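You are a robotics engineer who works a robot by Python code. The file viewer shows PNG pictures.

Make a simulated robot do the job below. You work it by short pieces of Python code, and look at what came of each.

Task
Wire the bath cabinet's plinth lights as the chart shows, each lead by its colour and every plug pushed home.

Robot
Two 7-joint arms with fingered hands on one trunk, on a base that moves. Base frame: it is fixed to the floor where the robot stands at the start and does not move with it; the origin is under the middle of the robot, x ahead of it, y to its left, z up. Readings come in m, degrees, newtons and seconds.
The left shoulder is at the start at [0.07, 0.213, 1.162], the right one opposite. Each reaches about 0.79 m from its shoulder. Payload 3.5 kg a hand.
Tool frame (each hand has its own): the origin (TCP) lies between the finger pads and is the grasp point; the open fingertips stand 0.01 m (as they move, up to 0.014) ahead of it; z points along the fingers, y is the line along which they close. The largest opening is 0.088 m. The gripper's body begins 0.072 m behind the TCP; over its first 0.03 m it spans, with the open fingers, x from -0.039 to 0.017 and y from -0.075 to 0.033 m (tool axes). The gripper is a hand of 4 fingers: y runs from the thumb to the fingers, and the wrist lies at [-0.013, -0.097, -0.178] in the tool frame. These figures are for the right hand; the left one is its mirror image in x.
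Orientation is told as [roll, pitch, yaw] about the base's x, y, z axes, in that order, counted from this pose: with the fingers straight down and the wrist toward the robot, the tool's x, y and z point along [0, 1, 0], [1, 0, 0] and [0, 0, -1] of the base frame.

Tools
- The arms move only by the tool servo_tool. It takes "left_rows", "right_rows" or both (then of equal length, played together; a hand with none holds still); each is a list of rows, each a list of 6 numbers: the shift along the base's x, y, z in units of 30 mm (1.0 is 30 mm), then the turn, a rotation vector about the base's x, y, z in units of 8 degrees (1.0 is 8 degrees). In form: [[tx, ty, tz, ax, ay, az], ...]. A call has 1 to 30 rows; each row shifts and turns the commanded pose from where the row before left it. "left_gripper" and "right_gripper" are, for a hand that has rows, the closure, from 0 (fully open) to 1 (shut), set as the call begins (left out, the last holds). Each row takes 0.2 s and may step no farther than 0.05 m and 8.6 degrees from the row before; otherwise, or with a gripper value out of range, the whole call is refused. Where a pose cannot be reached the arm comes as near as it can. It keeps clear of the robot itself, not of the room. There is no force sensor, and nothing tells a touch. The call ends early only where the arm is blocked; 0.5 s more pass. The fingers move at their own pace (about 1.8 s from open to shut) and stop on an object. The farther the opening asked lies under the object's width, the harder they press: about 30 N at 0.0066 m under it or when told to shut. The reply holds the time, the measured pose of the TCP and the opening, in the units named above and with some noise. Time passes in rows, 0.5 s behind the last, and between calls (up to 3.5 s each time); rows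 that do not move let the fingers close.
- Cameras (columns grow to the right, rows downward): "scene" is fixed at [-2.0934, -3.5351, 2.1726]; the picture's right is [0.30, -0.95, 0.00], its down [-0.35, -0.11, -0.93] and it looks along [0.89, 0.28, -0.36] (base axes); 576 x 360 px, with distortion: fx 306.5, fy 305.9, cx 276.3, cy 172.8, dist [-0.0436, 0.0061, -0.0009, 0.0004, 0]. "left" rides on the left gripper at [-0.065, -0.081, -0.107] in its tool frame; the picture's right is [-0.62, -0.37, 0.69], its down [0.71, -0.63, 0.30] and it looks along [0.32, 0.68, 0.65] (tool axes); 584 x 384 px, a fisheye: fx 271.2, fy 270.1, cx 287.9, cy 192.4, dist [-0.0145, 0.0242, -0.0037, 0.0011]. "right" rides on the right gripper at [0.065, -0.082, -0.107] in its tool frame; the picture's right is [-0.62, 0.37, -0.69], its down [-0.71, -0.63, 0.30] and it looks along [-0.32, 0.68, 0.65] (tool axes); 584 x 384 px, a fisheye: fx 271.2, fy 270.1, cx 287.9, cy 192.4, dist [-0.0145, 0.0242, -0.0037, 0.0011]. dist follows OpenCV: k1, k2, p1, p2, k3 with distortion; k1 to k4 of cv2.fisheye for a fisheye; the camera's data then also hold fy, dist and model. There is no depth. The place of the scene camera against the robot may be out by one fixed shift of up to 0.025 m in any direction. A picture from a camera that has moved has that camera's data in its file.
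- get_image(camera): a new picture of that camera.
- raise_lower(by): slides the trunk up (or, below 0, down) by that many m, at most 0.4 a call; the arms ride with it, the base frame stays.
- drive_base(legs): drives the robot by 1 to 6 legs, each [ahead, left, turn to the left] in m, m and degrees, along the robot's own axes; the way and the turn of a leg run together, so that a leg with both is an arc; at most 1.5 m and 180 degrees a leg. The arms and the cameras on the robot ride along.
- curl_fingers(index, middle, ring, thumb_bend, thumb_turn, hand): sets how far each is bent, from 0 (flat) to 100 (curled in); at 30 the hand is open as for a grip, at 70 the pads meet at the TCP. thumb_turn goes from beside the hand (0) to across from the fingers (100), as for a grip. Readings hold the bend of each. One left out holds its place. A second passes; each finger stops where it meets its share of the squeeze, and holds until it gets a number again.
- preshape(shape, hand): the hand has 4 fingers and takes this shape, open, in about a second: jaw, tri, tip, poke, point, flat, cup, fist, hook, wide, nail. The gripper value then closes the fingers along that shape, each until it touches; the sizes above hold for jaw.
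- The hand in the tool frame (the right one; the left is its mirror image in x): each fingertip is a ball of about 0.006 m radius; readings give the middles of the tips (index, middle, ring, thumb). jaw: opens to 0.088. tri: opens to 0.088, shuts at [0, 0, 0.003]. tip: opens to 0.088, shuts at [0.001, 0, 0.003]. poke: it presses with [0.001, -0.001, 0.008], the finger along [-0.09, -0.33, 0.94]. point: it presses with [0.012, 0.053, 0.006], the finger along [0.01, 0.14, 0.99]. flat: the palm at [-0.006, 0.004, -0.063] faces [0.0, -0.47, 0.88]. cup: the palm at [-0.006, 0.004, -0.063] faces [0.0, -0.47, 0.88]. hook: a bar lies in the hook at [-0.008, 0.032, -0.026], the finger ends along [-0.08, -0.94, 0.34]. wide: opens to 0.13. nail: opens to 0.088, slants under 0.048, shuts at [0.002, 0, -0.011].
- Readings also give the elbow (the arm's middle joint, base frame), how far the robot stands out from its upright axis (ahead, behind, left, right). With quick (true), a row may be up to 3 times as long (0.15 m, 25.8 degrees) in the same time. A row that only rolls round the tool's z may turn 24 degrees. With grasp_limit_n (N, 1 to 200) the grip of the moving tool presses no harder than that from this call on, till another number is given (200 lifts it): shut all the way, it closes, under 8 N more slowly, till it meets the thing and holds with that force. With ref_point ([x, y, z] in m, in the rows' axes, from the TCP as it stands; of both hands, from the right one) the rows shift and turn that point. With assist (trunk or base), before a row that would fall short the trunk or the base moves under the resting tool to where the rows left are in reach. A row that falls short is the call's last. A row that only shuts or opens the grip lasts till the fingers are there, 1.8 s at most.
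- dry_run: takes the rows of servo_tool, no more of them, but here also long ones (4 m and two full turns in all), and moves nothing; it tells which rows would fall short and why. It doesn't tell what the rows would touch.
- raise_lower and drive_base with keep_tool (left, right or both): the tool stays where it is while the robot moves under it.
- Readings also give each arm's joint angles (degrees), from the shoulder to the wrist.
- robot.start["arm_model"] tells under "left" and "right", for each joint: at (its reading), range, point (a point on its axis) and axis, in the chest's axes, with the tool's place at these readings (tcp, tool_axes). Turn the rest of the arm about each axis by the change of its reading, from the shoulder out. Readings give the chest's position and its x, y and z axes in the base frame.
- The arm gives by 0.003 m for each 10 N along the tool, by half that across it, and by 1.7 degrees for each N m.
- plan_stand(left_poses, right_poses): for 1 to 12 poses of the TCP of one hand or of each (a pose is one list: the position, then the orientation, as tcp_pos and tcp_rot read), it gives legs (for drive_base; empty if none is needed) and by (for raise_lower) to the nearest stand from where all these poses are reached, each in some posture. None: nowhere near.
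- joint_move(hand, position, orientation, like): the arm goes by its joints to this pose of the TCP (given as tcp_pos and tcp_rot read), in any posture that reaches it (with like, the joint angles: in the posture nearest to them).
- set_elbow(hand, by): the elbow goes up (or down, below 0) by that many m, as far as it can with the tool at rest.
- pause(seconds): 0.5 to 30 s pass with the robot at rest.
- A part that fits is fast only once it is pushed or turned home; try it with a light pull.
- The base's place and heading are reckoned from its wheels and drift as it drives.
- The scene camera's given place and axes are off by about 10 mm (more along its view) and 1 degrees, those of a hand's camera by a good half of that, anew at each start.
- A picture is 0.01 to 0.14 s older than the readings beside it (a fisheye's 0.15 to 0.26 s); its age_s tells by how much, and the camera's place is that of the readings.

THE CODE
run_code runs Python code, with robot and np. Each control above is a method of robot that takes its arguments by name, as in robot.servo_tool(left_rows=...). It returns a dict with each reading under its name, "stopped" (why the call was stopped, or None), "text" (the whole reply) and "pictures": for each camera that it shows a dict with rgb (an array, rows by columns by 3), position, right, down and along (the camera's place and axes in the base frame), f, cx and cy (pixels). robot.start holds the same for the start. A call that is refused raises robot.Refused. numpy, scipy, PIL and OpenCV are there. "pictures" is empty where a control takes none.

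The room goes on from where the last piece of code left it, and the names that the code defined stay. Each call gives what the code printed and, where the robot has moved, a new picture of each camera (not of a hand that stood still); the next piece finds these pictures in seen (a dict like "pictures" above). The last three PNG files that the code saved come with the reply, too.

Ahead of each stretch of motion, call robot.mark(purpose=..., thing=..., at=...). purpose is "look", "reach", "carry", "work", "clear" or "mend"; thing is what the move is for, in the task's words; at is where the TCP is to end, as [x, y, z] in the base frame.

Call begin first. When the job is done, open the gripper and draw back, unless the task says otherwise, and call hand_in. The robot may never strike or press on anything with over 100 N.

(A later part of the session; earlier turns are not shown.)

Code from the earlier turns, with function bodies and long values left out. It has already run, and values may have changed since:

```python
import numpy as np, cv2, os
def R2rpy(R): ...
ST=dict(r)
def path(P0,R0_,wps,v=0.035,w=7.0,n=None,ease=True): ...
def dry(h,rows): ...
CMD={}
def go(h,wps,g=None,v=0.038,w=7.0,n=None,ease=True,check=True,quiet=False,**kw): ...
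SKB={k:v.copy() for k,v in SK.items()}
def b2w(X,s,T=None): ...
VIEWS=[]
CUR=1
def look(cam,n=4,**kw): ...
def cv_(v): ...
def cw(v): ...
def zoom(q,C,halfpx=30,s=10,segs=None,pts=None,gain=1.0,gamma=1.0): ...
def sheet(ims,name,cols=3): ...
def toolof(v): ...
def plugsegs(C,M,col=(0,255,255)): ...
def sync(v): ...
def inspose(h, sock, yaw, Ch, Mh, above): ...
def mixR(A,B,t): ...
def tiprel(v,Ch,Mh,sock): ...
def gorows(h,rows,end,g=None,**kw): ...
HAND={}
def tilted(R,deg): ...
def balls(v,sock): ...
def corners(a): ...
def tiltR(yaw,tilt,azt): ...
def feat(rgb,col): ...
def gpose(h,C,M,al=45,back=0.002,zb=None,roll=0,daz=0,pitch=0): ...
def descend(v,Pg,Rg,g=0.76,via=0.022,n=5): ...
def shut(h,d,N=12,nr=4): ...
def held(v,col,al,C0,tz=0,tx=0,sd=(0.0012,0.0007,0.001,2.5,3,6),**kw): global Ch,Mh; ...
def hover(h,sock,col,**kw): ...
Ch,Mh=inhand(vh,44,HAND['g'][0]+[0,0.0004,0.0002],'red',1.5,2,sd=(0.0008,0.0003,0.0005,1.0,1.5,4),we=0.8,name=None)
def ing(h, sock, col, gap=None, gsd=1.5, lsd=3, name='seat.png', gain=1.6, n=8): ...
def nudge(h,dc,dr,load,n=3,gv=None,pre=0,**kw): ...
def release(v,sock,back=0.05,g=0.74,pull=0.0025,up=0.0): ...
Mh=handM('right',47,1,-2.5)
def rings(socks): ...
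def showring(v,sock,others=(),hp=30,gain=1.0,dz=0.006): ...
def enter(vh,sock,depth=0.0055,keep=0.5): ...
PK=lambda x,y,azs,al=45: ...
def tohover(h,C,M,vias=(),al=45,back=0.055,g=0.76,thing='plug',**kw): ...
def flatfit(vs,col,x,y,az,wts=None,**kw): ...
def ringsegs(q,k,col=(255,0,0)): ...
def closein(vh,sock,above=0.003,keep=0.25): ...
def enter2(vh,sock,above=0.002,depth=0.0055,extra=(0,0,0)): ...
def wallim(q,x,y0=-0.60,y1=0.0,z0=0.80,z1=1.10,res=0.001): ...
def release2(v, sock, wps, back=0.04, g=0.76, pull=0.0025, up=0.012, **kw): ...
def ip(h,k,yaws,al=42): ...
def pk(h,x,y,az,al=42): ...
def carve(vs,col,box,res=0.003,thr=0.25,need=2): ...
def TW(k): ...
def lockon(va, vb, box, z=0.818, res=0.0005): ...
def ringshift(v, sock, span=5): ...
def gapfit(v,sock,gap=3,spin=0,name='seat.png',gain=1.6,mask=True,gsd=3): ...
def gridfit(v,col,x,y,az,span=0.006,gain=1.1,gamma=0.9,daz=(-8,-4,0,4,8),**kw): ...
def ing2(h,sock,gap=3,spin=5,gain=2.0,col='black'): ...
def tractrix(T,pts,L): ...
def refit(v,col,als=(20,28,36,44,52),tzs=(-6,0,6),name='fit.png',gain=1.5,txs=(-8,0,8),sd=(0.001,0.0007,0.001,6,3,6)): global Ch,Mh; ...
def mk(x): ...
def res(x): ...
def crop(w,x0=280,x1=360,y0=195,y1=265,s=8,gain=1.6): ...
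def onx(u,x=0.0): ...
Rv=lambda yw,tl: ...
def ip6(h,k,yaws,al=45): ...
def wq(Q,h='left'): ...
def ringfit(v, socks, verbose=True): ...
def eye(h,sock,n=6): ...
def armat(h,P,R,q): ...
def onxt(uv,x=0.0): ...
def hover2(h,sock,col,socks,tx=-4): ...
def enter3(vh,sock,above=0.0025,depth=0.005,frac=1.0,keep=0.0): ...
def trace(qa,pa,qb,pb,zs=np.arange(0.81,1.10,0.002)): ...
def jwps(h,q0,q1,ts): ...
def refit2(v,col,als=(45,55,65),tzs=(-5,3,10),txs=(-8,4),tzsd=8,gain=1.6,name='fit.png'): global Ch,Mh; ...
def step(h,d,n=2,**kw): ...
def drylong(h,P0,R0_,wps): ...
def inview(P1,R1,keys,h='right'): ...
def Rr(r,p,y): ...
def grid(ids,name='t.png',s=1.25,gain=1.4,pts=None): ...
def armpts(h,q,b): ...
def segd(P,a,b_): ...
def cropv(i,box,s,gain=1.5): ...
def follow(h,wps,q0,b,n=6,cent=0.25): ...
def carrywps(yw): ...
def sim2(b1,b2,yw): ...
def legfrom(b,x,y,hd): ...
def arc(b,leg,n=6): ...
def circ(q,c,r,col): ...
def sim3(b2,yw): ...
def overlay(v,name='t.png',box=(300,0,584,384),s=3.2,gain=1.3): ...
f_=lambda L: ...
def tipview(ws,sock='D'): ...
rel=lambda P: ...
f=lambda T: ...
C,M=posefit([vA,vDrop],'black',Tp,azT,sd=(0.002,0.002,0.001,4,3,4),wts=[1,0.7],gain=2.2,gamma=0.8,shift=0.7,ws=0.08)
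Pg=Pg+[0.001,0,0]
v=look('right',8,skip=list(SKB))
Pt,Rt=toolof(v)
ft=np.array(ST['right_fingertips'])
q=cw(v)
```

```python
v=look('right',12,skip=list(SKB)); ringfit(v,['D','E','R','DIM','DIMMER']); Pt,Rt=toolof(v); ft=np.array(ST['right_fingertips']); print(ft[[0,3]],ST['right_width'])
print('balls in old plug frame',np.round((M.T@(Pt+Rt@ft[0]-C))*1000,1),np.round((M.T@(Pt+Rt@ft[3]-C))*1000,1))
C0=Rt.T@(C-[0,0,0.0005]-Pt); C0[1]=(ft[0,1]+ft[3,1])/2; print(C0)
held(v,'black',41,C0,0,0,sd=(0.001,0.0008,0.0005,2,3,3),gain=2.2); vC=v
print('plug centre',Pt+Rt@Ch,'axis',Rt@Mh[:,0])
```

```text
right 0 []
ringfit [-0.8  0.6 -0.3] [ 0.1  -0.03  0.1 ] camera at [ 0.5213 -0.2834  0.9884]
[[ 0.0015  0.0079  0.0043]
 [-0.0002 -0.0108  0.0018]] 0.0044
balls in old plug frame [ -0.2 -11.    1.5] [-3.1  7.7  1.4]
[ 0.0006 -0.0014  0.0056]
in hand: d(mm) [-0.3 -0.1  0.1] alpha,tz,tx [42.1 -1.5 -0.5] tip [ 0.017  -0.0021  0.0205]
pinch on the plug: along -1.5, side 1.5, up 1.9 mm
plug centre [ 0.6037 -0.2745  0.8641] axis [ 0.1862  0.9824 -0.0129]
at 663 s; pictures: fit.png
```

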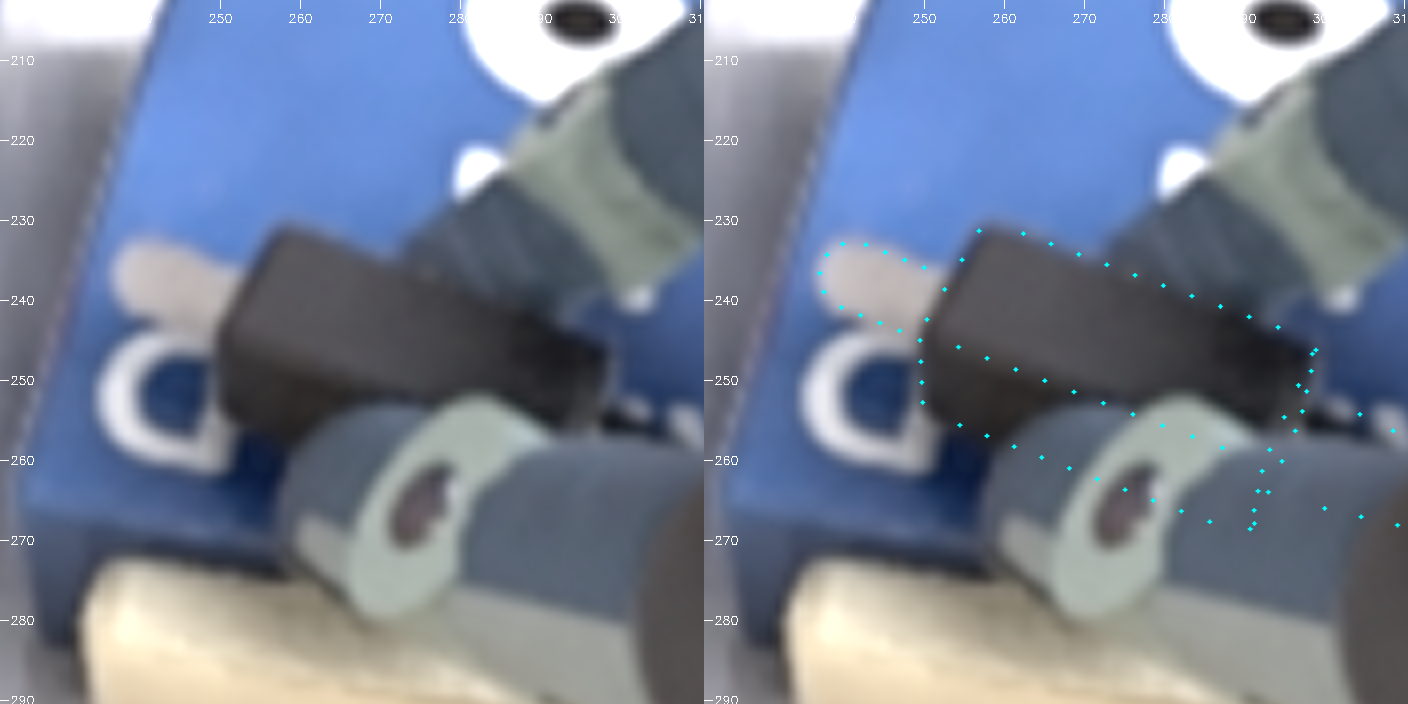

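```python
sync(vC); P0,R0_=CMD['right']; Sd=b2w(SKB['D'],CUR)
Ph,Rh=inspose('right','D',68,Ch,Mh,0.007); print(Ph,R2rpy(Rh))
wps=[(P0+[-0.004,0,0.02],R0_),(P0+[-0.018,-0.003,0.045],mixR(R0_,Rh,0.35)),(Sd+[-0.058,-0.004,0.055],mixR(R0_,Rh,0.9)),(Ph+[-0.028,0,0.008],Rh),(Ph+[0,0,0.005],Rh),(Ph,Rh)]
rows=path(P0,R0_,wps,0.02,7); print(len(rows)); print(dry('right',rows)); drylong('right',P0,R0_,wps+[(Ph-[0,0,0.025],Rh)])
q1=np.array(ST['right_joint angles'],float)
for P_,R_ in wps: q1=armat('right',np.array(P_),R_,q1)
```

```text
[ 0.6427 -0.2773  0.8915] [-47.9034  -1.451   68.    ]
21
every row is in reach
8 every row is in reach
q [ 99.  29.  11.  93. -10.  43.  22.] e 0.0000 elbow [ 0.43 -0.48  1.29] j5 [ 0.48 -0.41  1.08] wrist [ 0.48 -0.38  1.01] j7 [ 0.52 -0.36  0.98]
q [108.  16.   3. 101.  -1.  47.   3.] e 0.0000 elbow [ 0.42 -0.42  1.34] j5 [ 0.46 -0.38  1.12] wrist [ 0.46 -0.36  1.05] j7 [ 0.5  -0.34  1.02]
q [106.  -8.  -8. 101.  12.  50. -24.] e 0.0000 elbow [ 0.36 -0.32  1.33] j5 [ 0.42 -0.32  1.11] wrist [ 0.44 -0.33  1.04] j7 [ 0.48 -0.31  1.01]
q [100. -11. -13.  93.  10.  47. -31.] e 0.0000 elbow [ 0.35 -0.31  1.3 ] j5 [ 0.44 -0.31  1.09] wrist [ 0.46 -0.32  1.03] j7 [ 0.51 -0.3   1.  ]
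q [ 98.  -9. -16.  86.   6.  43. -33.] e 0.0000 elbow [ 0.36 -0.31  1.29] j5 [ 0.46 -0.31  1.09] wrist [ 0.49 -0.32  1.02] j7 [ 0.53 -0.3   0.99]
q [ 97.  -9. -16.  85.   6.  43. -33.] e 0.0000 elbow [ 0.36 -0.31  1.28] j5 [ 0.46 -0.31  1.08] wrist [ 0.49 -0.32  1.02] j7 [ 0.53 -0.3   0.99]
at 663 s; pictures: scene
```

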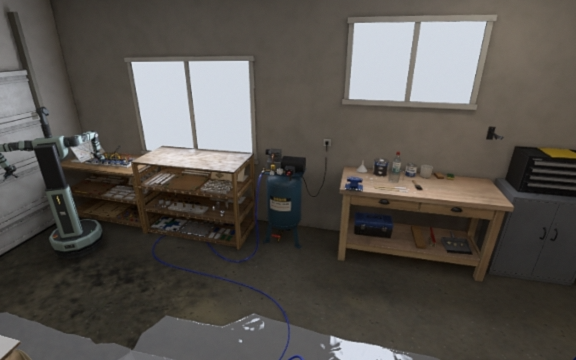

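```python
robot.mark(purpose='carry',thing='black plug to LAMP D IN',at=list(map(float,Ph)))
r=go('right',wps,v=0.02,w=7); print(ST['right_elbow'],ST['right_fingertips'])
```

```text
right 21 rows; stopped None pos [ 0.6402 -0.2774  0.886 ] err mm [-2.5 -0.1 -5.5] rot err [-0.3 -0.2 -0.7] w 0.004 q [96.2, -9.3, -17.1, 84.5, 7.0, 42.6, -31.2] chest z 1.2719
[0.3567, -0.3114, 1.279] [[0.0011, 0.0082, 0.004], [-0.0068, -0.0017, -0.0486], [-0.0216, -0.004, -0.0544], [-0.0005, -0.0112, 0.0016]]
at 668 s; pictures: scene, right
```

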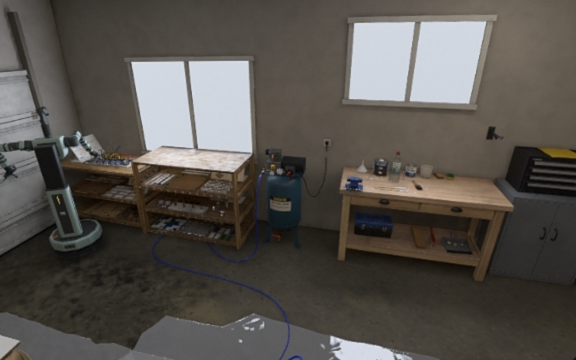

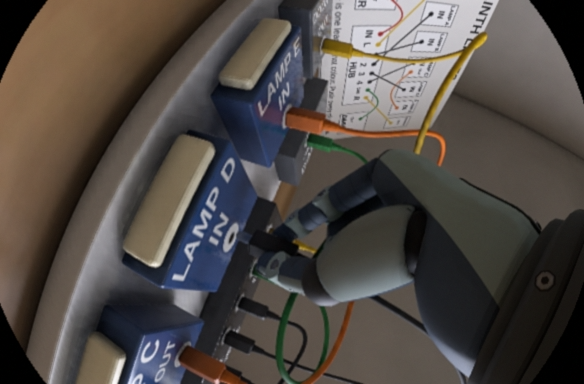

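```python
G0=(HAND['g'][0].copy(),HAND['g'][1].copy())
v=look('right',12,skip=list(SKB)); ringfit(v,['D','E','COUT','R']); Cg,ag=G0
held(v,'black',ag[0],Cg,ag[1],ag[2],sd=(0.0008,0.0004,0.0004,2.5,2,2),gain=2.2); tiprel(v,Ch,Mh,'D'); balls(v,'D'); showring(v,'D',hp=40,dz=0.004,gain=1.5); vh=v
```

```text
right 0 []
ringfit [ 0.1  1.3 -0.9] [ 0.08 -0.12  0.04] camera at [ 0.4987 -0.3021  0.9069]
in hand: d(mm) [ 0.8  0.2 -0.3] alpha,tz,tx [41.9 -2.4 -1.2] tip [ 0.0178 -0.0023  0.0207]
pinch on the plug: along -2.3, side 1.3, up 1.6 mm
tip - socket (mm) [-2.1  2.2  0.6] axis [-0.004 -0.016 -1.   ]
uhz: index [11.1  4.1 24.4] thumb [-8.3  4.8 26.7] mid [ 1.4  4.4 25.6] | tool [1.1 8.2 4. ] [ -0.5 -11.2   1.6] | hand-cmd xyz [-1.8  2.3 -5.7]
at 670 s; pictures: fit.png, t.png
```

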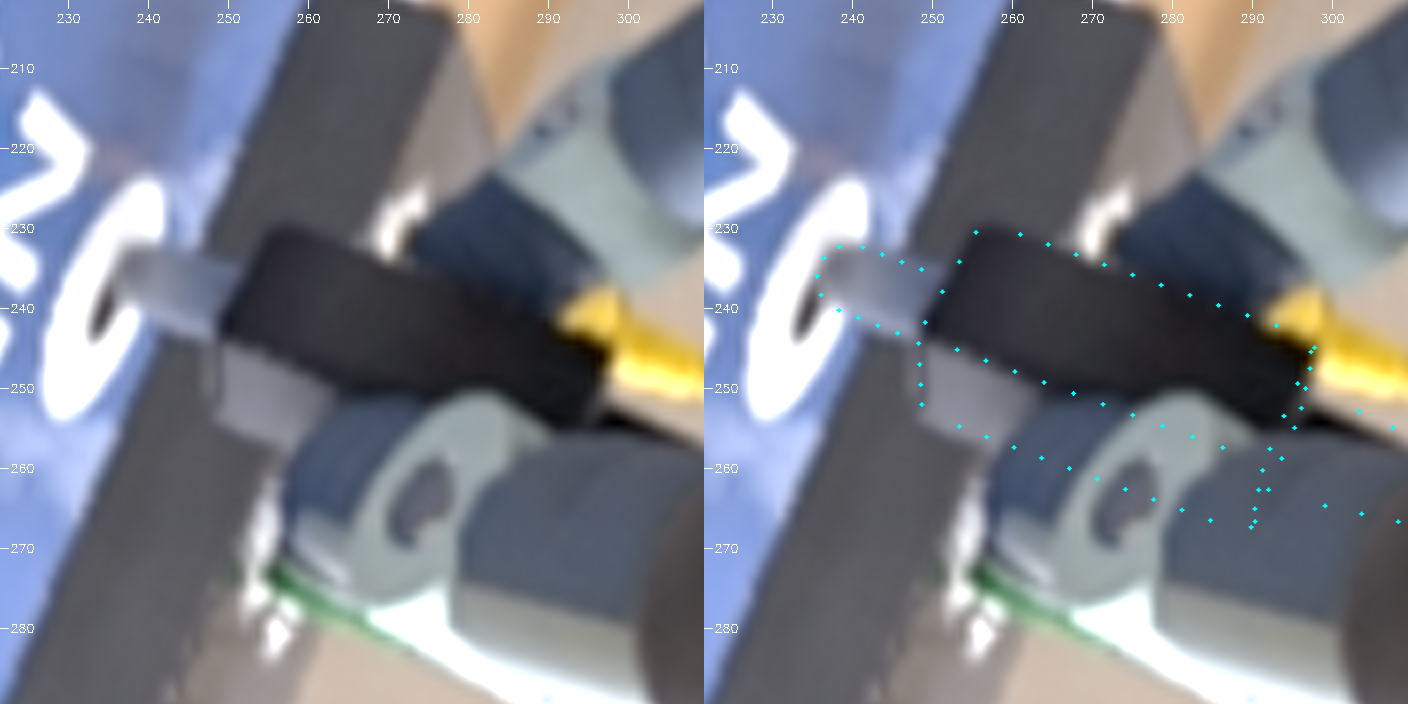

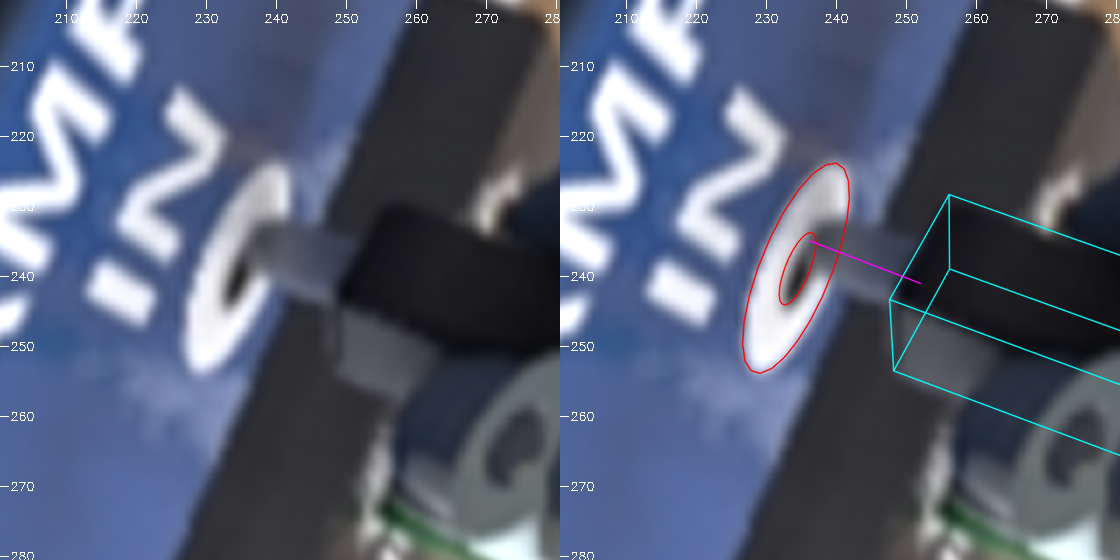

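```python
r=step('right',(2.1,-2.0,1.2),n=2)
```

```text
right 2 rows; stopped None pos [ 0.6415 -0.2797  0.8874] err [-3.3 -0.4 -5.3] w 0.0039 q [96.3, -9.0, -17.6, 84.6, 6.2, 42.7, -31.4] chest z 1.2719
at 670 s; pictures: scene
```

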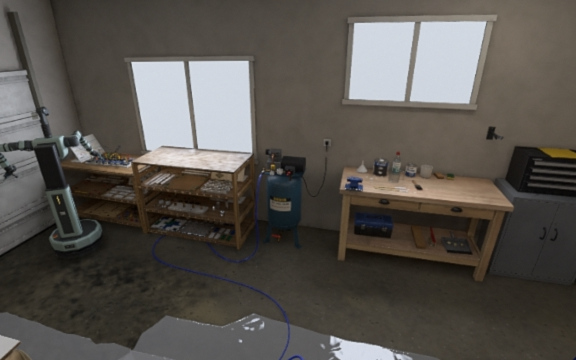

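```python
def chk(h='right',sock='D',rs=('D','E','COUT','R')):
    v=look(h,12,skip=list(SKB)); ringfit(v,list(rs)); tiprel(v,Ch,Mh,sock); balls(v,sock); showring(v,sock,hp=25,dz=0.004,gain=1.4); return v
vh=chk()
```

```text
right 0 []
ringfit [-0.   0.5 -0.9] [ 0.06 -0.09 -0.02] camera at [ 0.501  -0.3044  0.9083]
tip - socket (mm) [ 0.3 -0.3  2.1] axis [-0.004 -0.016 -1.   ]
uhz: index [ 9.7  0.9 25.9] thumb [-9.1  1.7 25.5] mid [ 0.3  1.3 25.7] | tool [1.1 8.2 4. ] [  1.6 -10.6   3.4] | hand-cmd xyz [-1.5  1.8 -5.4]
at 671 s; pictures: t.png
```

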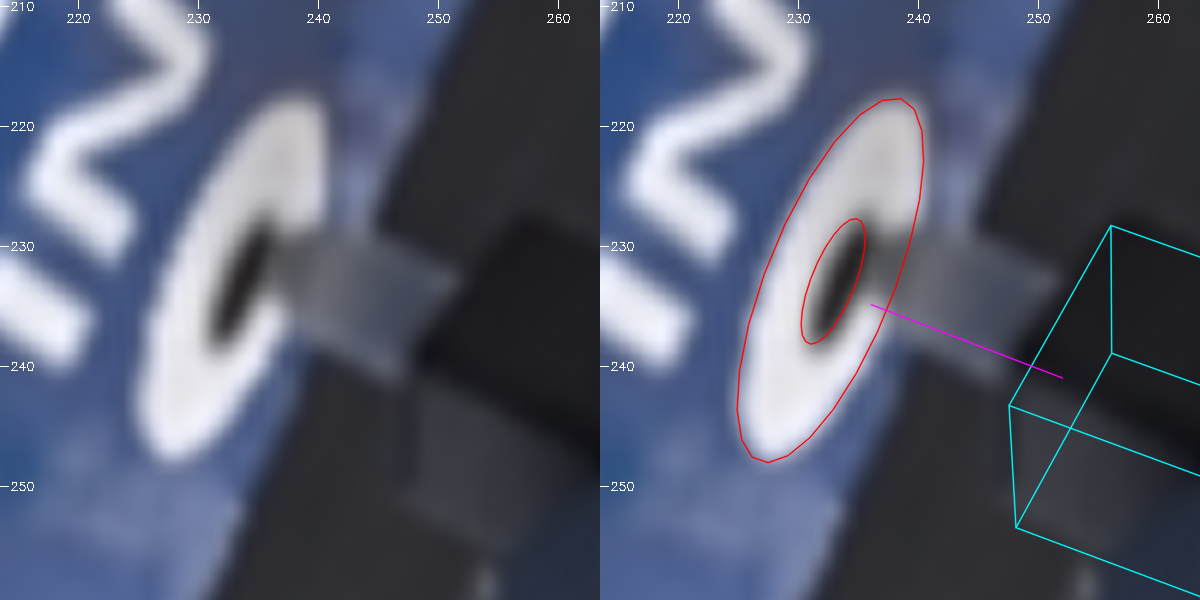

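```python
Cg,ag=G0
held(vh,'black',ag[0],Cg,ag[1],ag[2],sd=(0.0008,0.0008,0.0004,2,3,3),gain=2.2); tiprel(vh,Ch,Mh,'D'); showring(vh,'D',hp=25,dz=0.004,gain=1.4)
```

```text
in hand: d(mm) [ 1.4  0.5 -0.3] alpha,tz,tx [41.2  2.8  0.8] tip [0.0185 0.0001 0.0209]
pinch on the plug: along -2.8, side 1.1, up 1.6 mm
tip - socket (mm) [1.  2.  1.5] axis [ 0.021  0.071 -0.997]
at 671 s; pictures: fit.png, t.png
```

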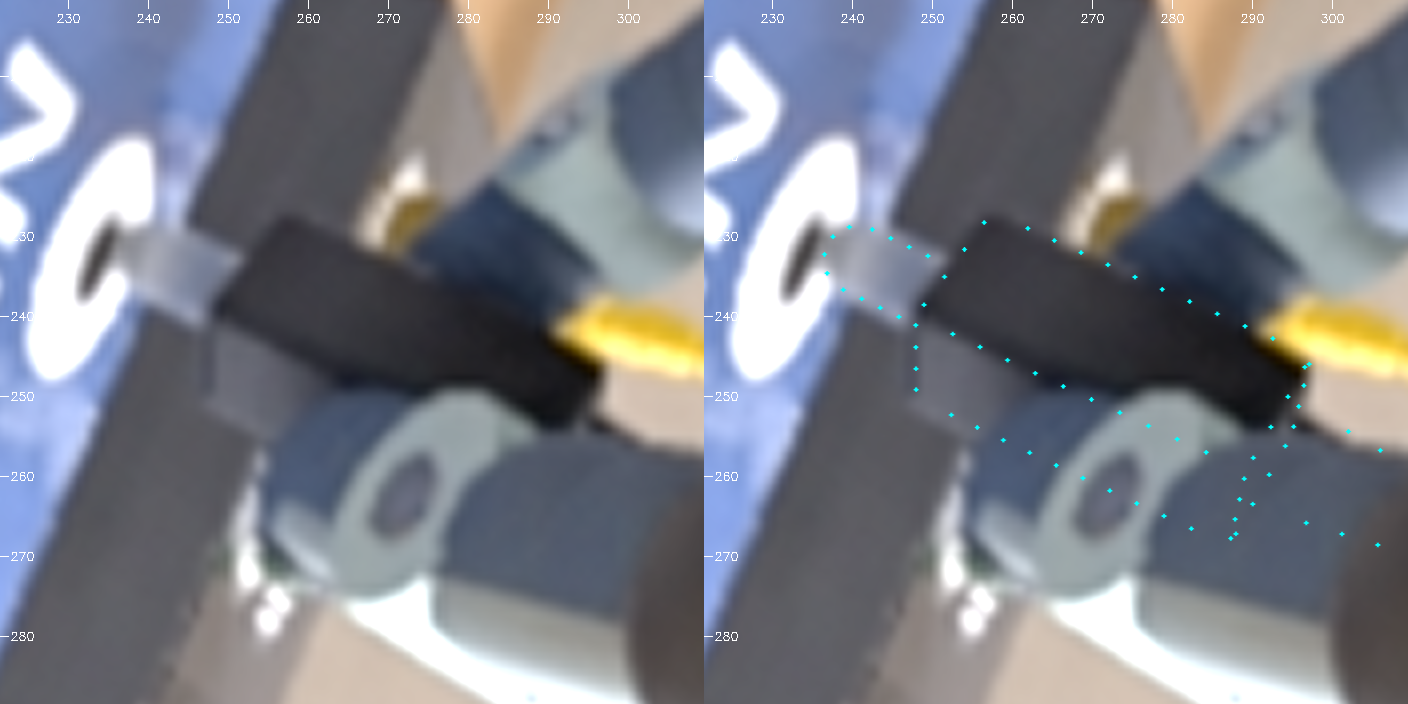

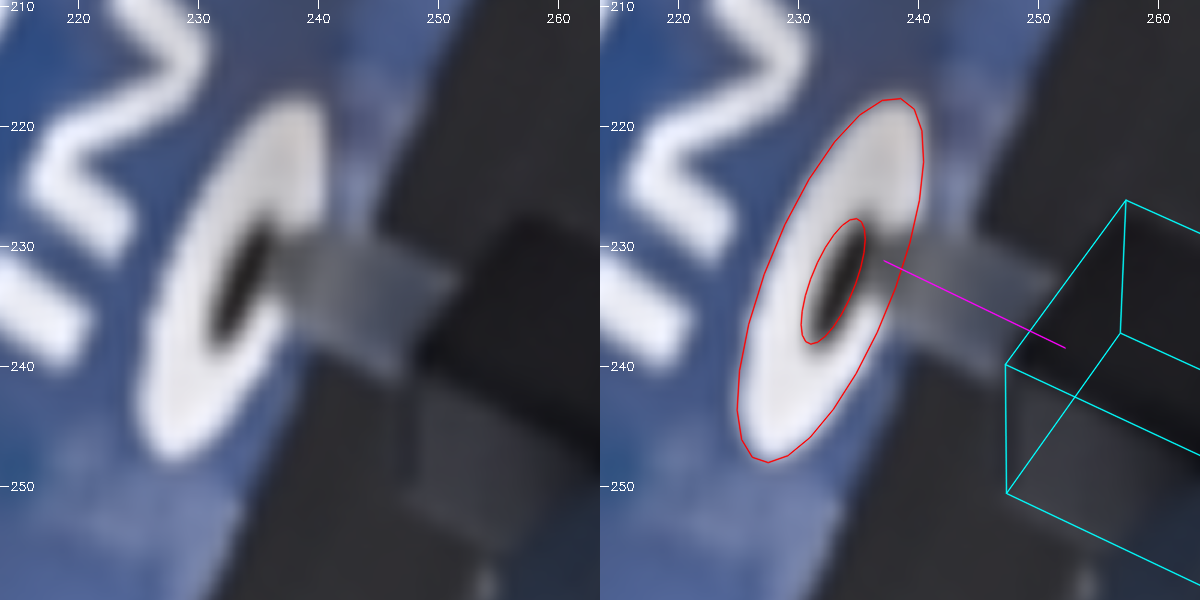

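```python
r=step('right',(-1.7,-2.1,0.0),n=2)
```

```text
right 2 rows; stopped None pos [ 0.64   -0.2805  0.8861] err [-3.1  0.9 -6.6] w 0.0039 q [96.4, -9.1, -17.5, 85.3, 6.4, 43.3, -31.3] chest z 1.2719
at 672 s; pictures: scene
```

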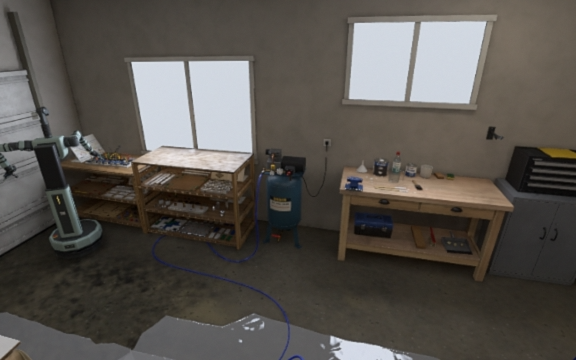

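```python
G1=(HAND['g'][0].copy(),HAND['g'][1].copy())
def chk(G):
    v=look('right',12,skip=list(SKB)); ringfit(v,['D','E','COUT','R']); Cg,ag=G
    held(v,'black',ag[0],Cg,ag[1],ag[2],sd=(0.0006,0.0006,0.0002,1,3,2),gain=2.2); tiprel(v,Ch,Mh,'D'); balls(v,'D'); showring(v,'D',hp=25,dz=0.004,gain=1.4); return v
vh=chk(G1)
```

```text
right 0 []
ringfit [ 1.5  2.4 -0. ] [ 0.09 -0.12  0.04] camera at [ 0.4995 -0.305   0.9077]
in hand: d(mm) [ 0.2 -0.  -0.1] alpha,tz,tx [40.4  0.1  0.1] tip [ 0.0189 -0.001   0.0207]
pinch on the plug: along -3.0, side 1.0, up 1.6 mm
tip - socket (mm) [-1.3  0.7  0.7] axis [-0.01   0.034 -0.999]
uhz: index [ 8.7  2.1 25.4] thumb [-10.1   2.9  25. ] mid [-0.7  2.5 25.2] | tool [1.1 8.2 4. ] [  1.6 -10.6   3.4] | hand-cmd xyz [-1.3  3.4 -5.9]
at 672 s; pictures: fit.png, t.png
```

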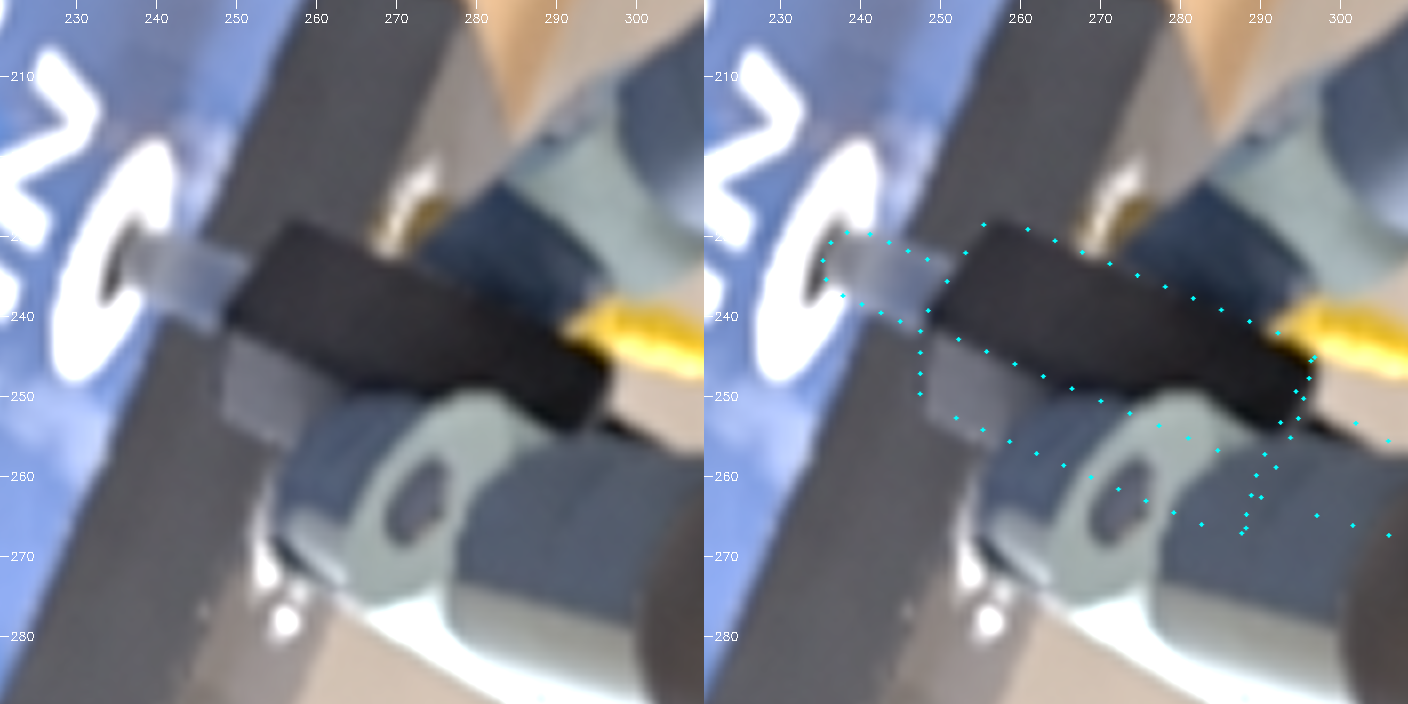

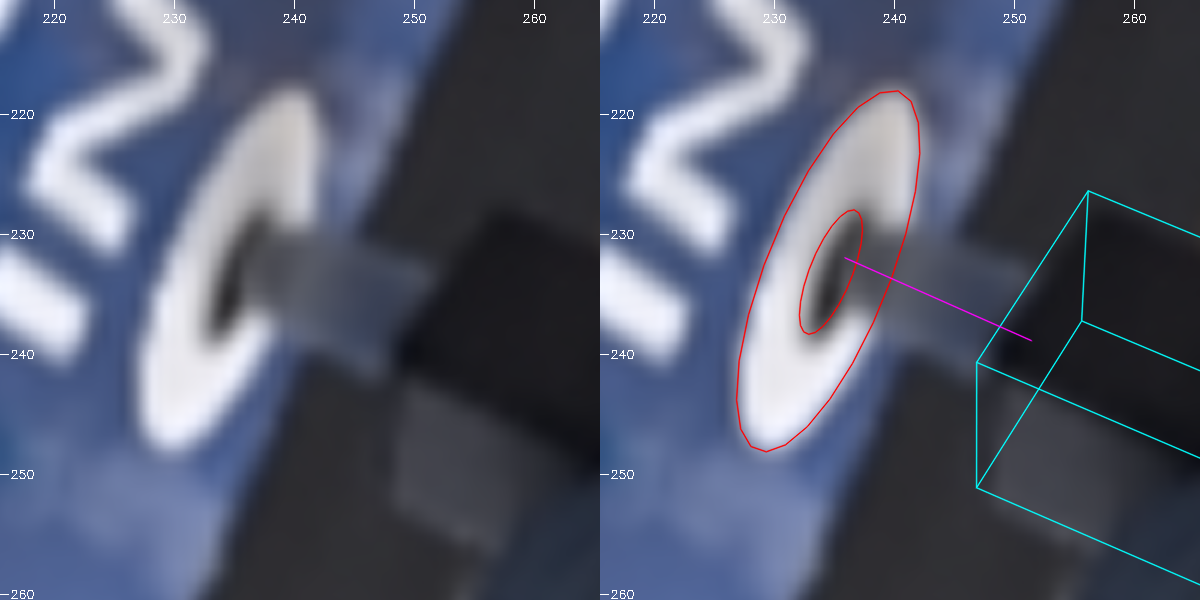

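```python
robot.mark(purpose='work',thing='black plug into LAMP D IN',at=list(map(float,np.array(ST['right_tcp_pos'])+[0,0,-0.012])))
r=step('right',(0.2,-0.4,-3.2),n=2)
```

```text
right 2 rows; stopped None pos [ 0.6403 -0.2814  0.8839] err [-3.   0.4 -5.6] w 0.0039 q [96.1, -9.0, -17.5, 84.9, 6.4, 43.3, -31.3] chest z 1.2719
at 672 s; pictures: scene
```

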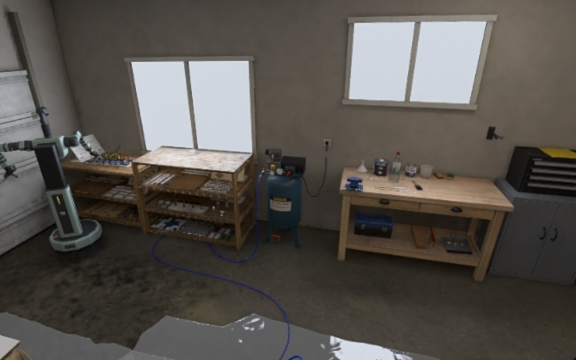

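```python
vprev=vh; G2=(HAND['g'][0].copy(),HAND['g'][1].copy())
v=look('right',12,skip=list(SKB)); ringfit(v,['D','E','COUT','R']); tiprel(v,Ch,Mh,'D'); balls(v,'D'); showring(v,'D',hp=25,dz=0.004,gain=1.4); vh=v
```

```text
right 0 []
ringfit [-0.4  1.7 -1.1] [ 0.1  -0.22  0.03] camera at [ 0.4987 -0.3068  0.9059]
tip - socket (mm) [-2.  -1.  -0.7] axis [-0.008  0.035 -0.999]
uhz: index [ 6.8  2.2 23.9] thumb [-11.9   4.3  25. ] mid [-2.5  3.2 24.5] | tool [1.1 8.2 4. ] [  1.3 -10.5   1.4] | hand-cmd xyz [-2.3  2.1 -4.2]
at 673 s; pictures: t.png
```

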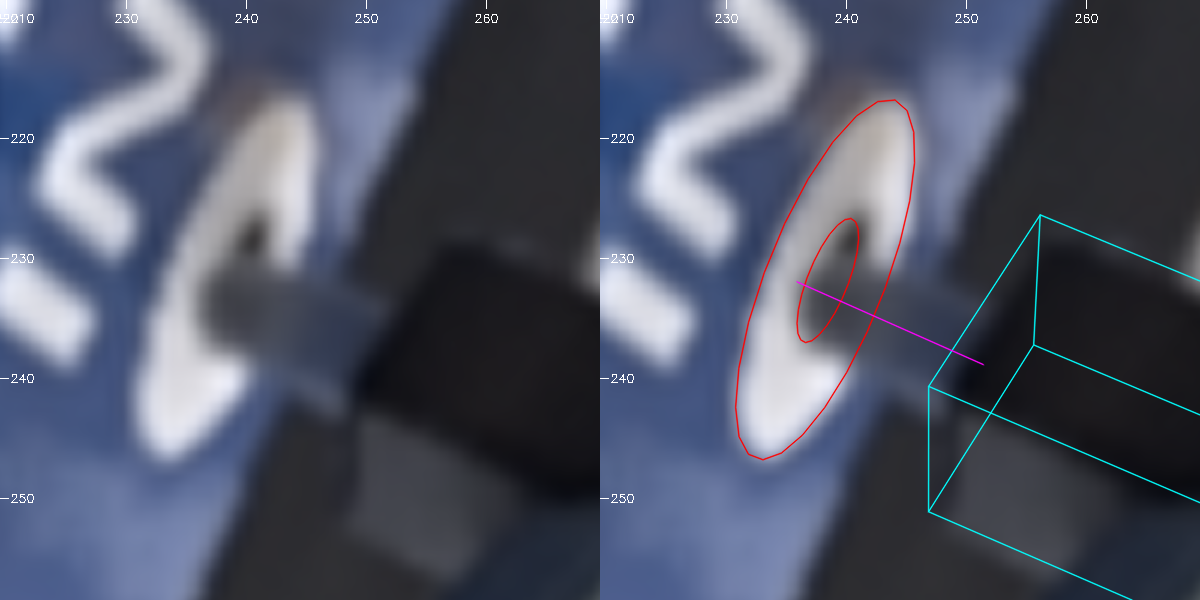

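```python
r=step('right',(1.2,1.6,0.6),n=2)
```

```text
right 2 rows; stopped None pos [ 0.6401 -0.2814  0.8837] err [-4.4 -1.2 -6.4] w 0.0039 q [96.1, -9.0, -17.5, 84.9, 6.4, 43.3, -31.3] chest z 1.2719
at 673 s; pictures: scene
```

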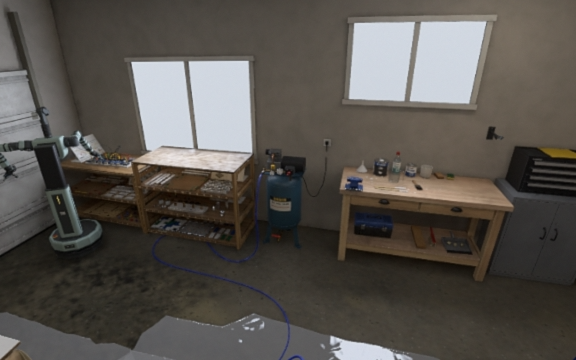

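```python
v=look('right',12,skip=list(SKB)); ringfit(v,['D','E','COUT','R']); tiprel(v,Ch,Mh,'D'); balls(v,'D'); showring(v,'D',hp=25,dz=0.004,gain=1.4); vh=v
```

```text
right 0 []
ringfit [-0.5  1.6 -1. ] [ 0.09 -0.19  0.05] camera at [ 0.4985 -0.3069  0.9059]
tip - socket (mm) [-2.3 -1.  -0.9] axis [-0.009  0.034 -0.999]
uhz: index [ 6.7  2.4 23.8] thumb [-12.    4.5  24.9] mid [-2.7  3.4 24.3] | tool [1.1 8.2 4. ] [  1.3 -10.5   1.4] | hand-cmd xyz [-3.8  0.5 -4.9]
at 673 s; pictures: t.png
```

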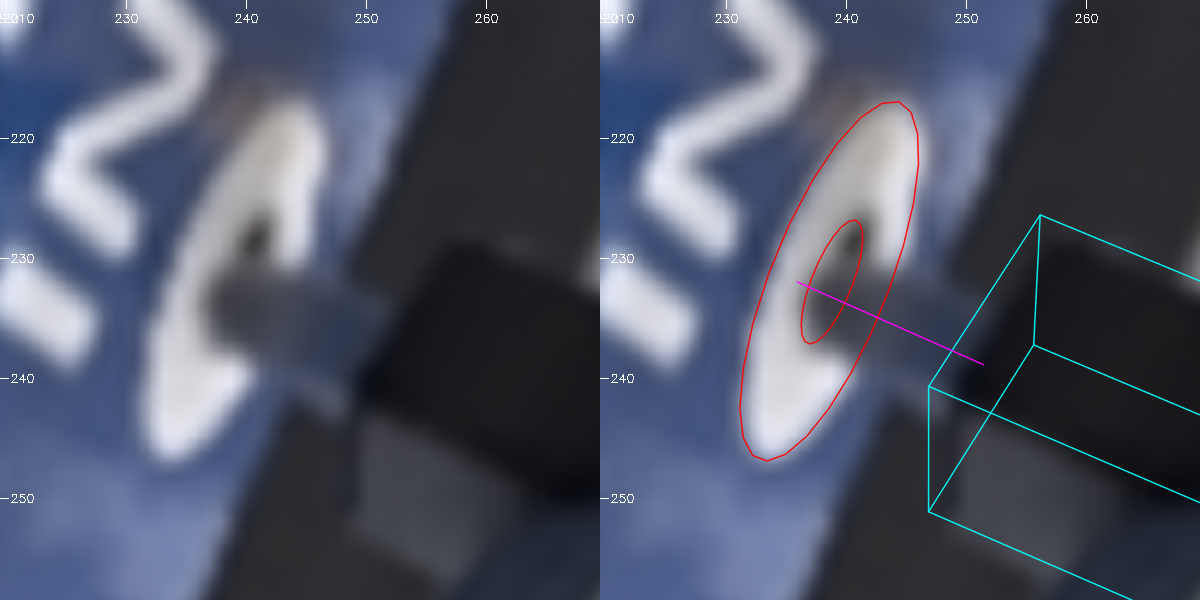

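```python
r=step('right',(0.1,1.2,-0.3),n=1)
```

```text
right 1 rows; stopped None pos [ 0.6409 -0.2793  0.8846] err [-3.7 -0.3 -5.2] w 0.0039 q [96.0, -9.0, -17.4, 84.6, 6.6, 42.9, -31.3] chest z 1.2719
at 674 s; pictures: scene
```

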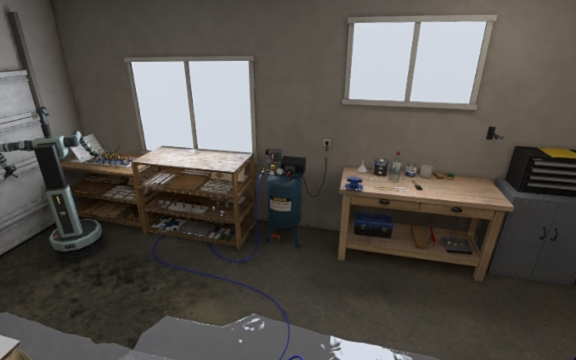

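```python
v=look('right',12,skip=list(SKB)); ringfit(v,['D','E','COUT','R']); tiprel(v,Ch,Mh,'D'); balls(v,'D'); showring(v,'D',hp=25,dz=0.004,gain=1.4); vh=v
```

```text
right 0 []
ringfit [ 0.6  0.6 -0.5] [ 0.12 -0.24  0.03] camera at [ 0.4995 -0.3046  0.9046]
tip - socket (mm) [-1.2  1.1 -2.1] axis [-0.009  0.034 -0.999]
uhz: index [ 9.1  2.3 22.6] thumb [-9.7  4.3 23.7] mid [-0.3  3.3 23.1] | tool [1.1 8.2 4. ] [  1.3 -10.5   1.4] | hand-cmd xyz [-2.8  1.4 -5.9]
at 674 s; pictures: t.png
```

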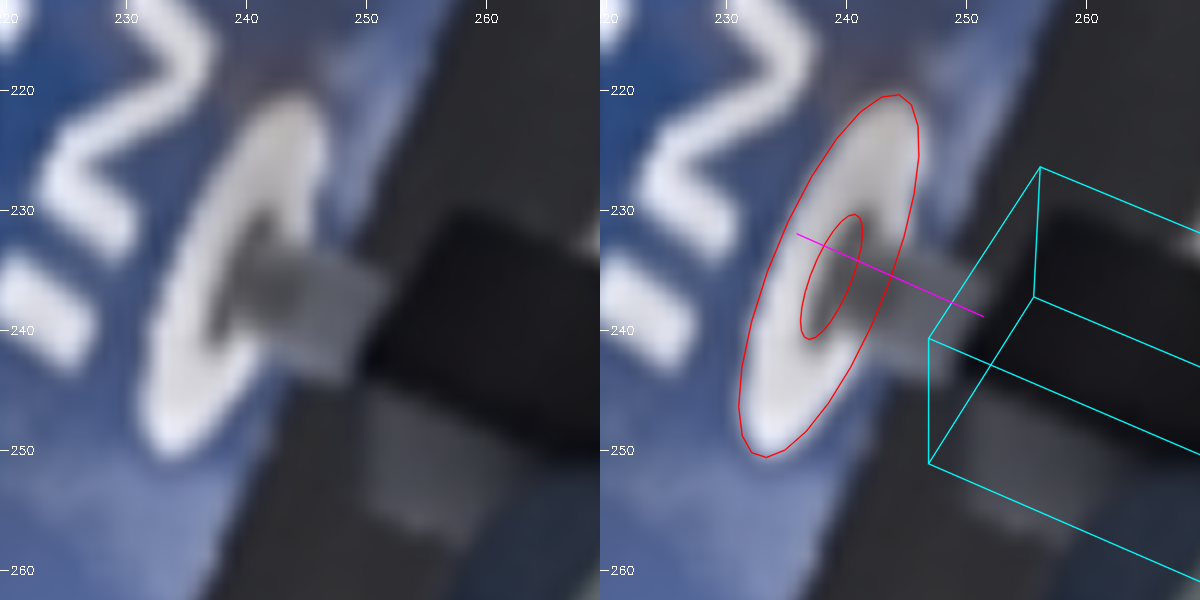

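```python
a=gapfit(vh,'D',gap=8,spin=0,gain=2.4)
ims=[]
for w,k in ((VIEWS[297],'E'),(VIEWS[298],'E'),(vh,'D')):
    q=cv_(w) if w is not vh else cw(w); S=b2w(SKB[k],w['stand'])
    ims.append(zoom(q,S+[0,0,0.002],14,16,gain=1.25,gamma=0.9))
sheet(ims,'t.png',3)
```

```text
ring shift [ 0.2 -0. ] score 0.57 | GAP 9.1 lean across 0.2 along -2.1 spin 0
at 674 s; pictures: seat.png, t.png
```

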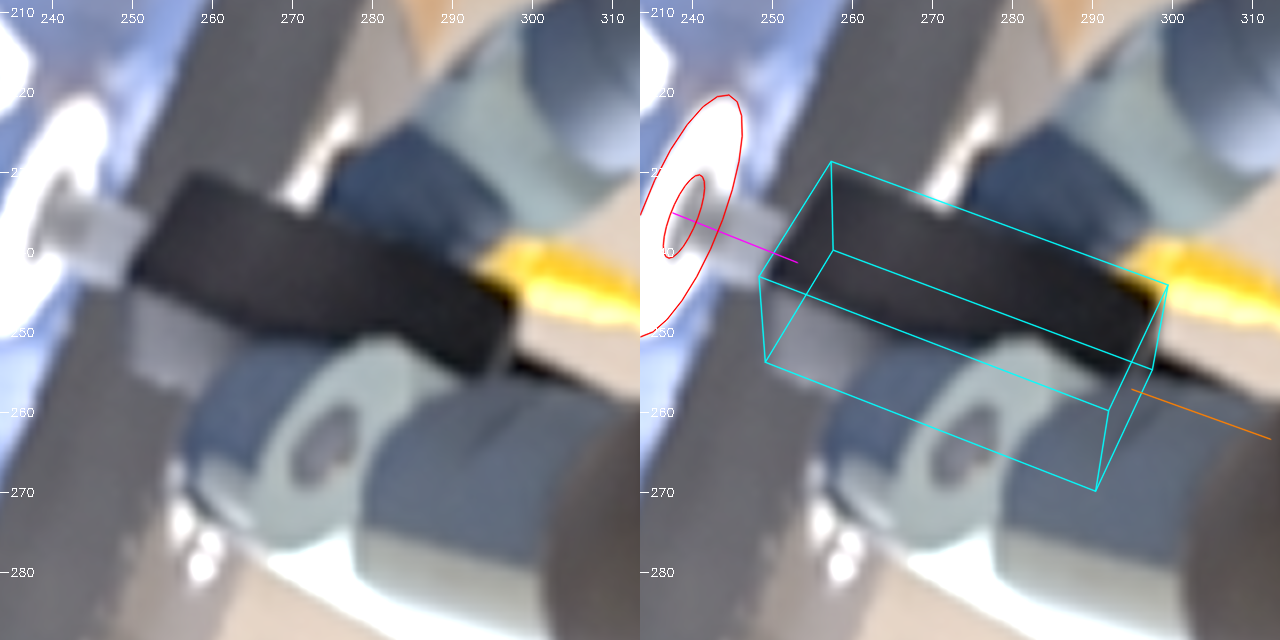

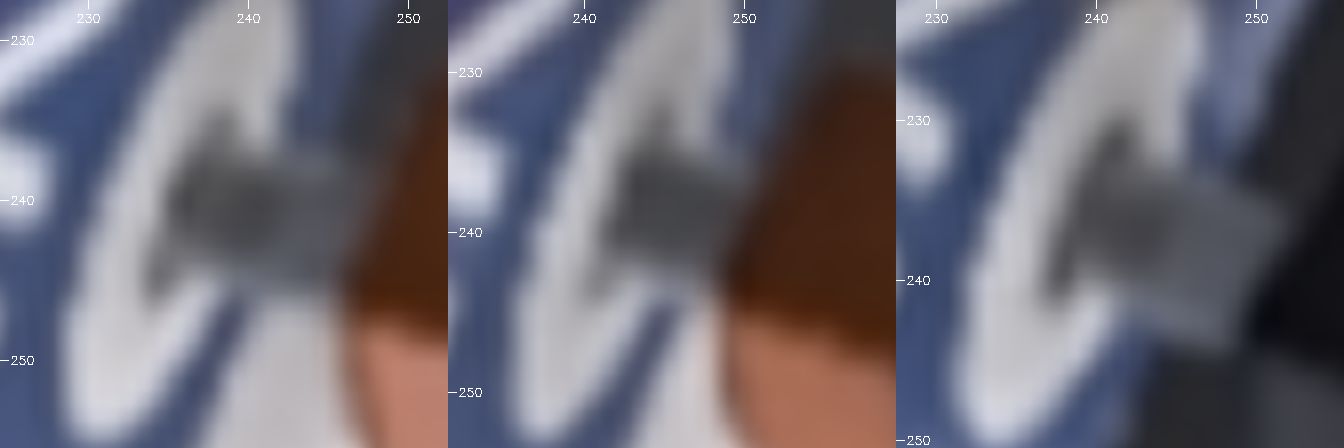

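```python
P0,R0_=CMD['right']
ds=np.array([(-2.0,-0.5,-0.3),(-0.2,-0.4,-2.0)])/1000
r=gorows('right',[list(map(float,d/0.03))+[0,0,0] for d in ds],(P0+ds.sum(0),R0_))
```

```text
right 2 rows; stopped None pos [ 0.6386 -0.2801  0.8843] err [-3.8 -0.2 -3.2] w 0.0042 q [95.8, -9.0, -17.2, 84.7, 6.9, 43.5, -31.1] chest z 1.2719
at 675 s; pictures: scene
```

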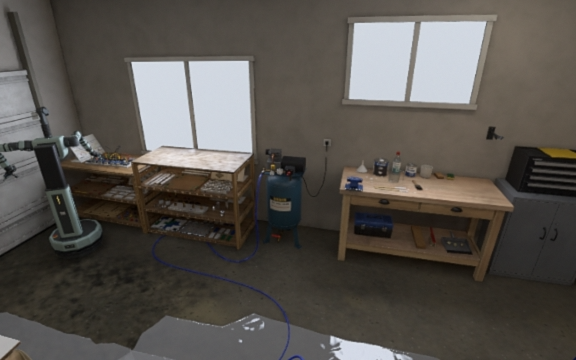

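```python
def chk2(gap):
    global vh
    vp=vh; v=look('right',12,skip=list(SKB)); ringfit(v,['D','E','COUT','R'] if gap>4 else ['E','COUT','R']); tiprel(v,Ch,Mh,'D'); balls(v,'D'); vh=v
    a=gapfit(vh,'D',gap=gap,spin=0,gain=2.4); S=b2w(SKB['D'],CUR)
    sheet([zoom(cw(w),S+[0,0,0.002],14,20,gain=1.25,gamma=0.9) for w in(vp,vh)],'t.png',2); return a
a=chk2(7)
```

```text
right 0 []
ringfit [-0.1  2.1  0.3] [ 0.11 -0.27  0.05] camera at [ 0.4969 -0.3054  0.9039]
tip - socket (mm) [-3.7  0.4 -2.5] axis [-0.007  0.036 -0.999]
uhz: index [ 7.5  4.3 22.2] thumb [-12.6   5.1  23.9] mid [-2.6  4.7 23. ] | tool [1.1 8.2 4. ] [ -0.1 -11.8   1.9] | hand-cmd xyz [-3.1  1.6 -4. ]
ring shift [0.2 0. ] score 0.57 | GAP 8.9 lean across 0.0 along -4.7 spin -3
at 675 s; pictures: seat.png, t.png
```

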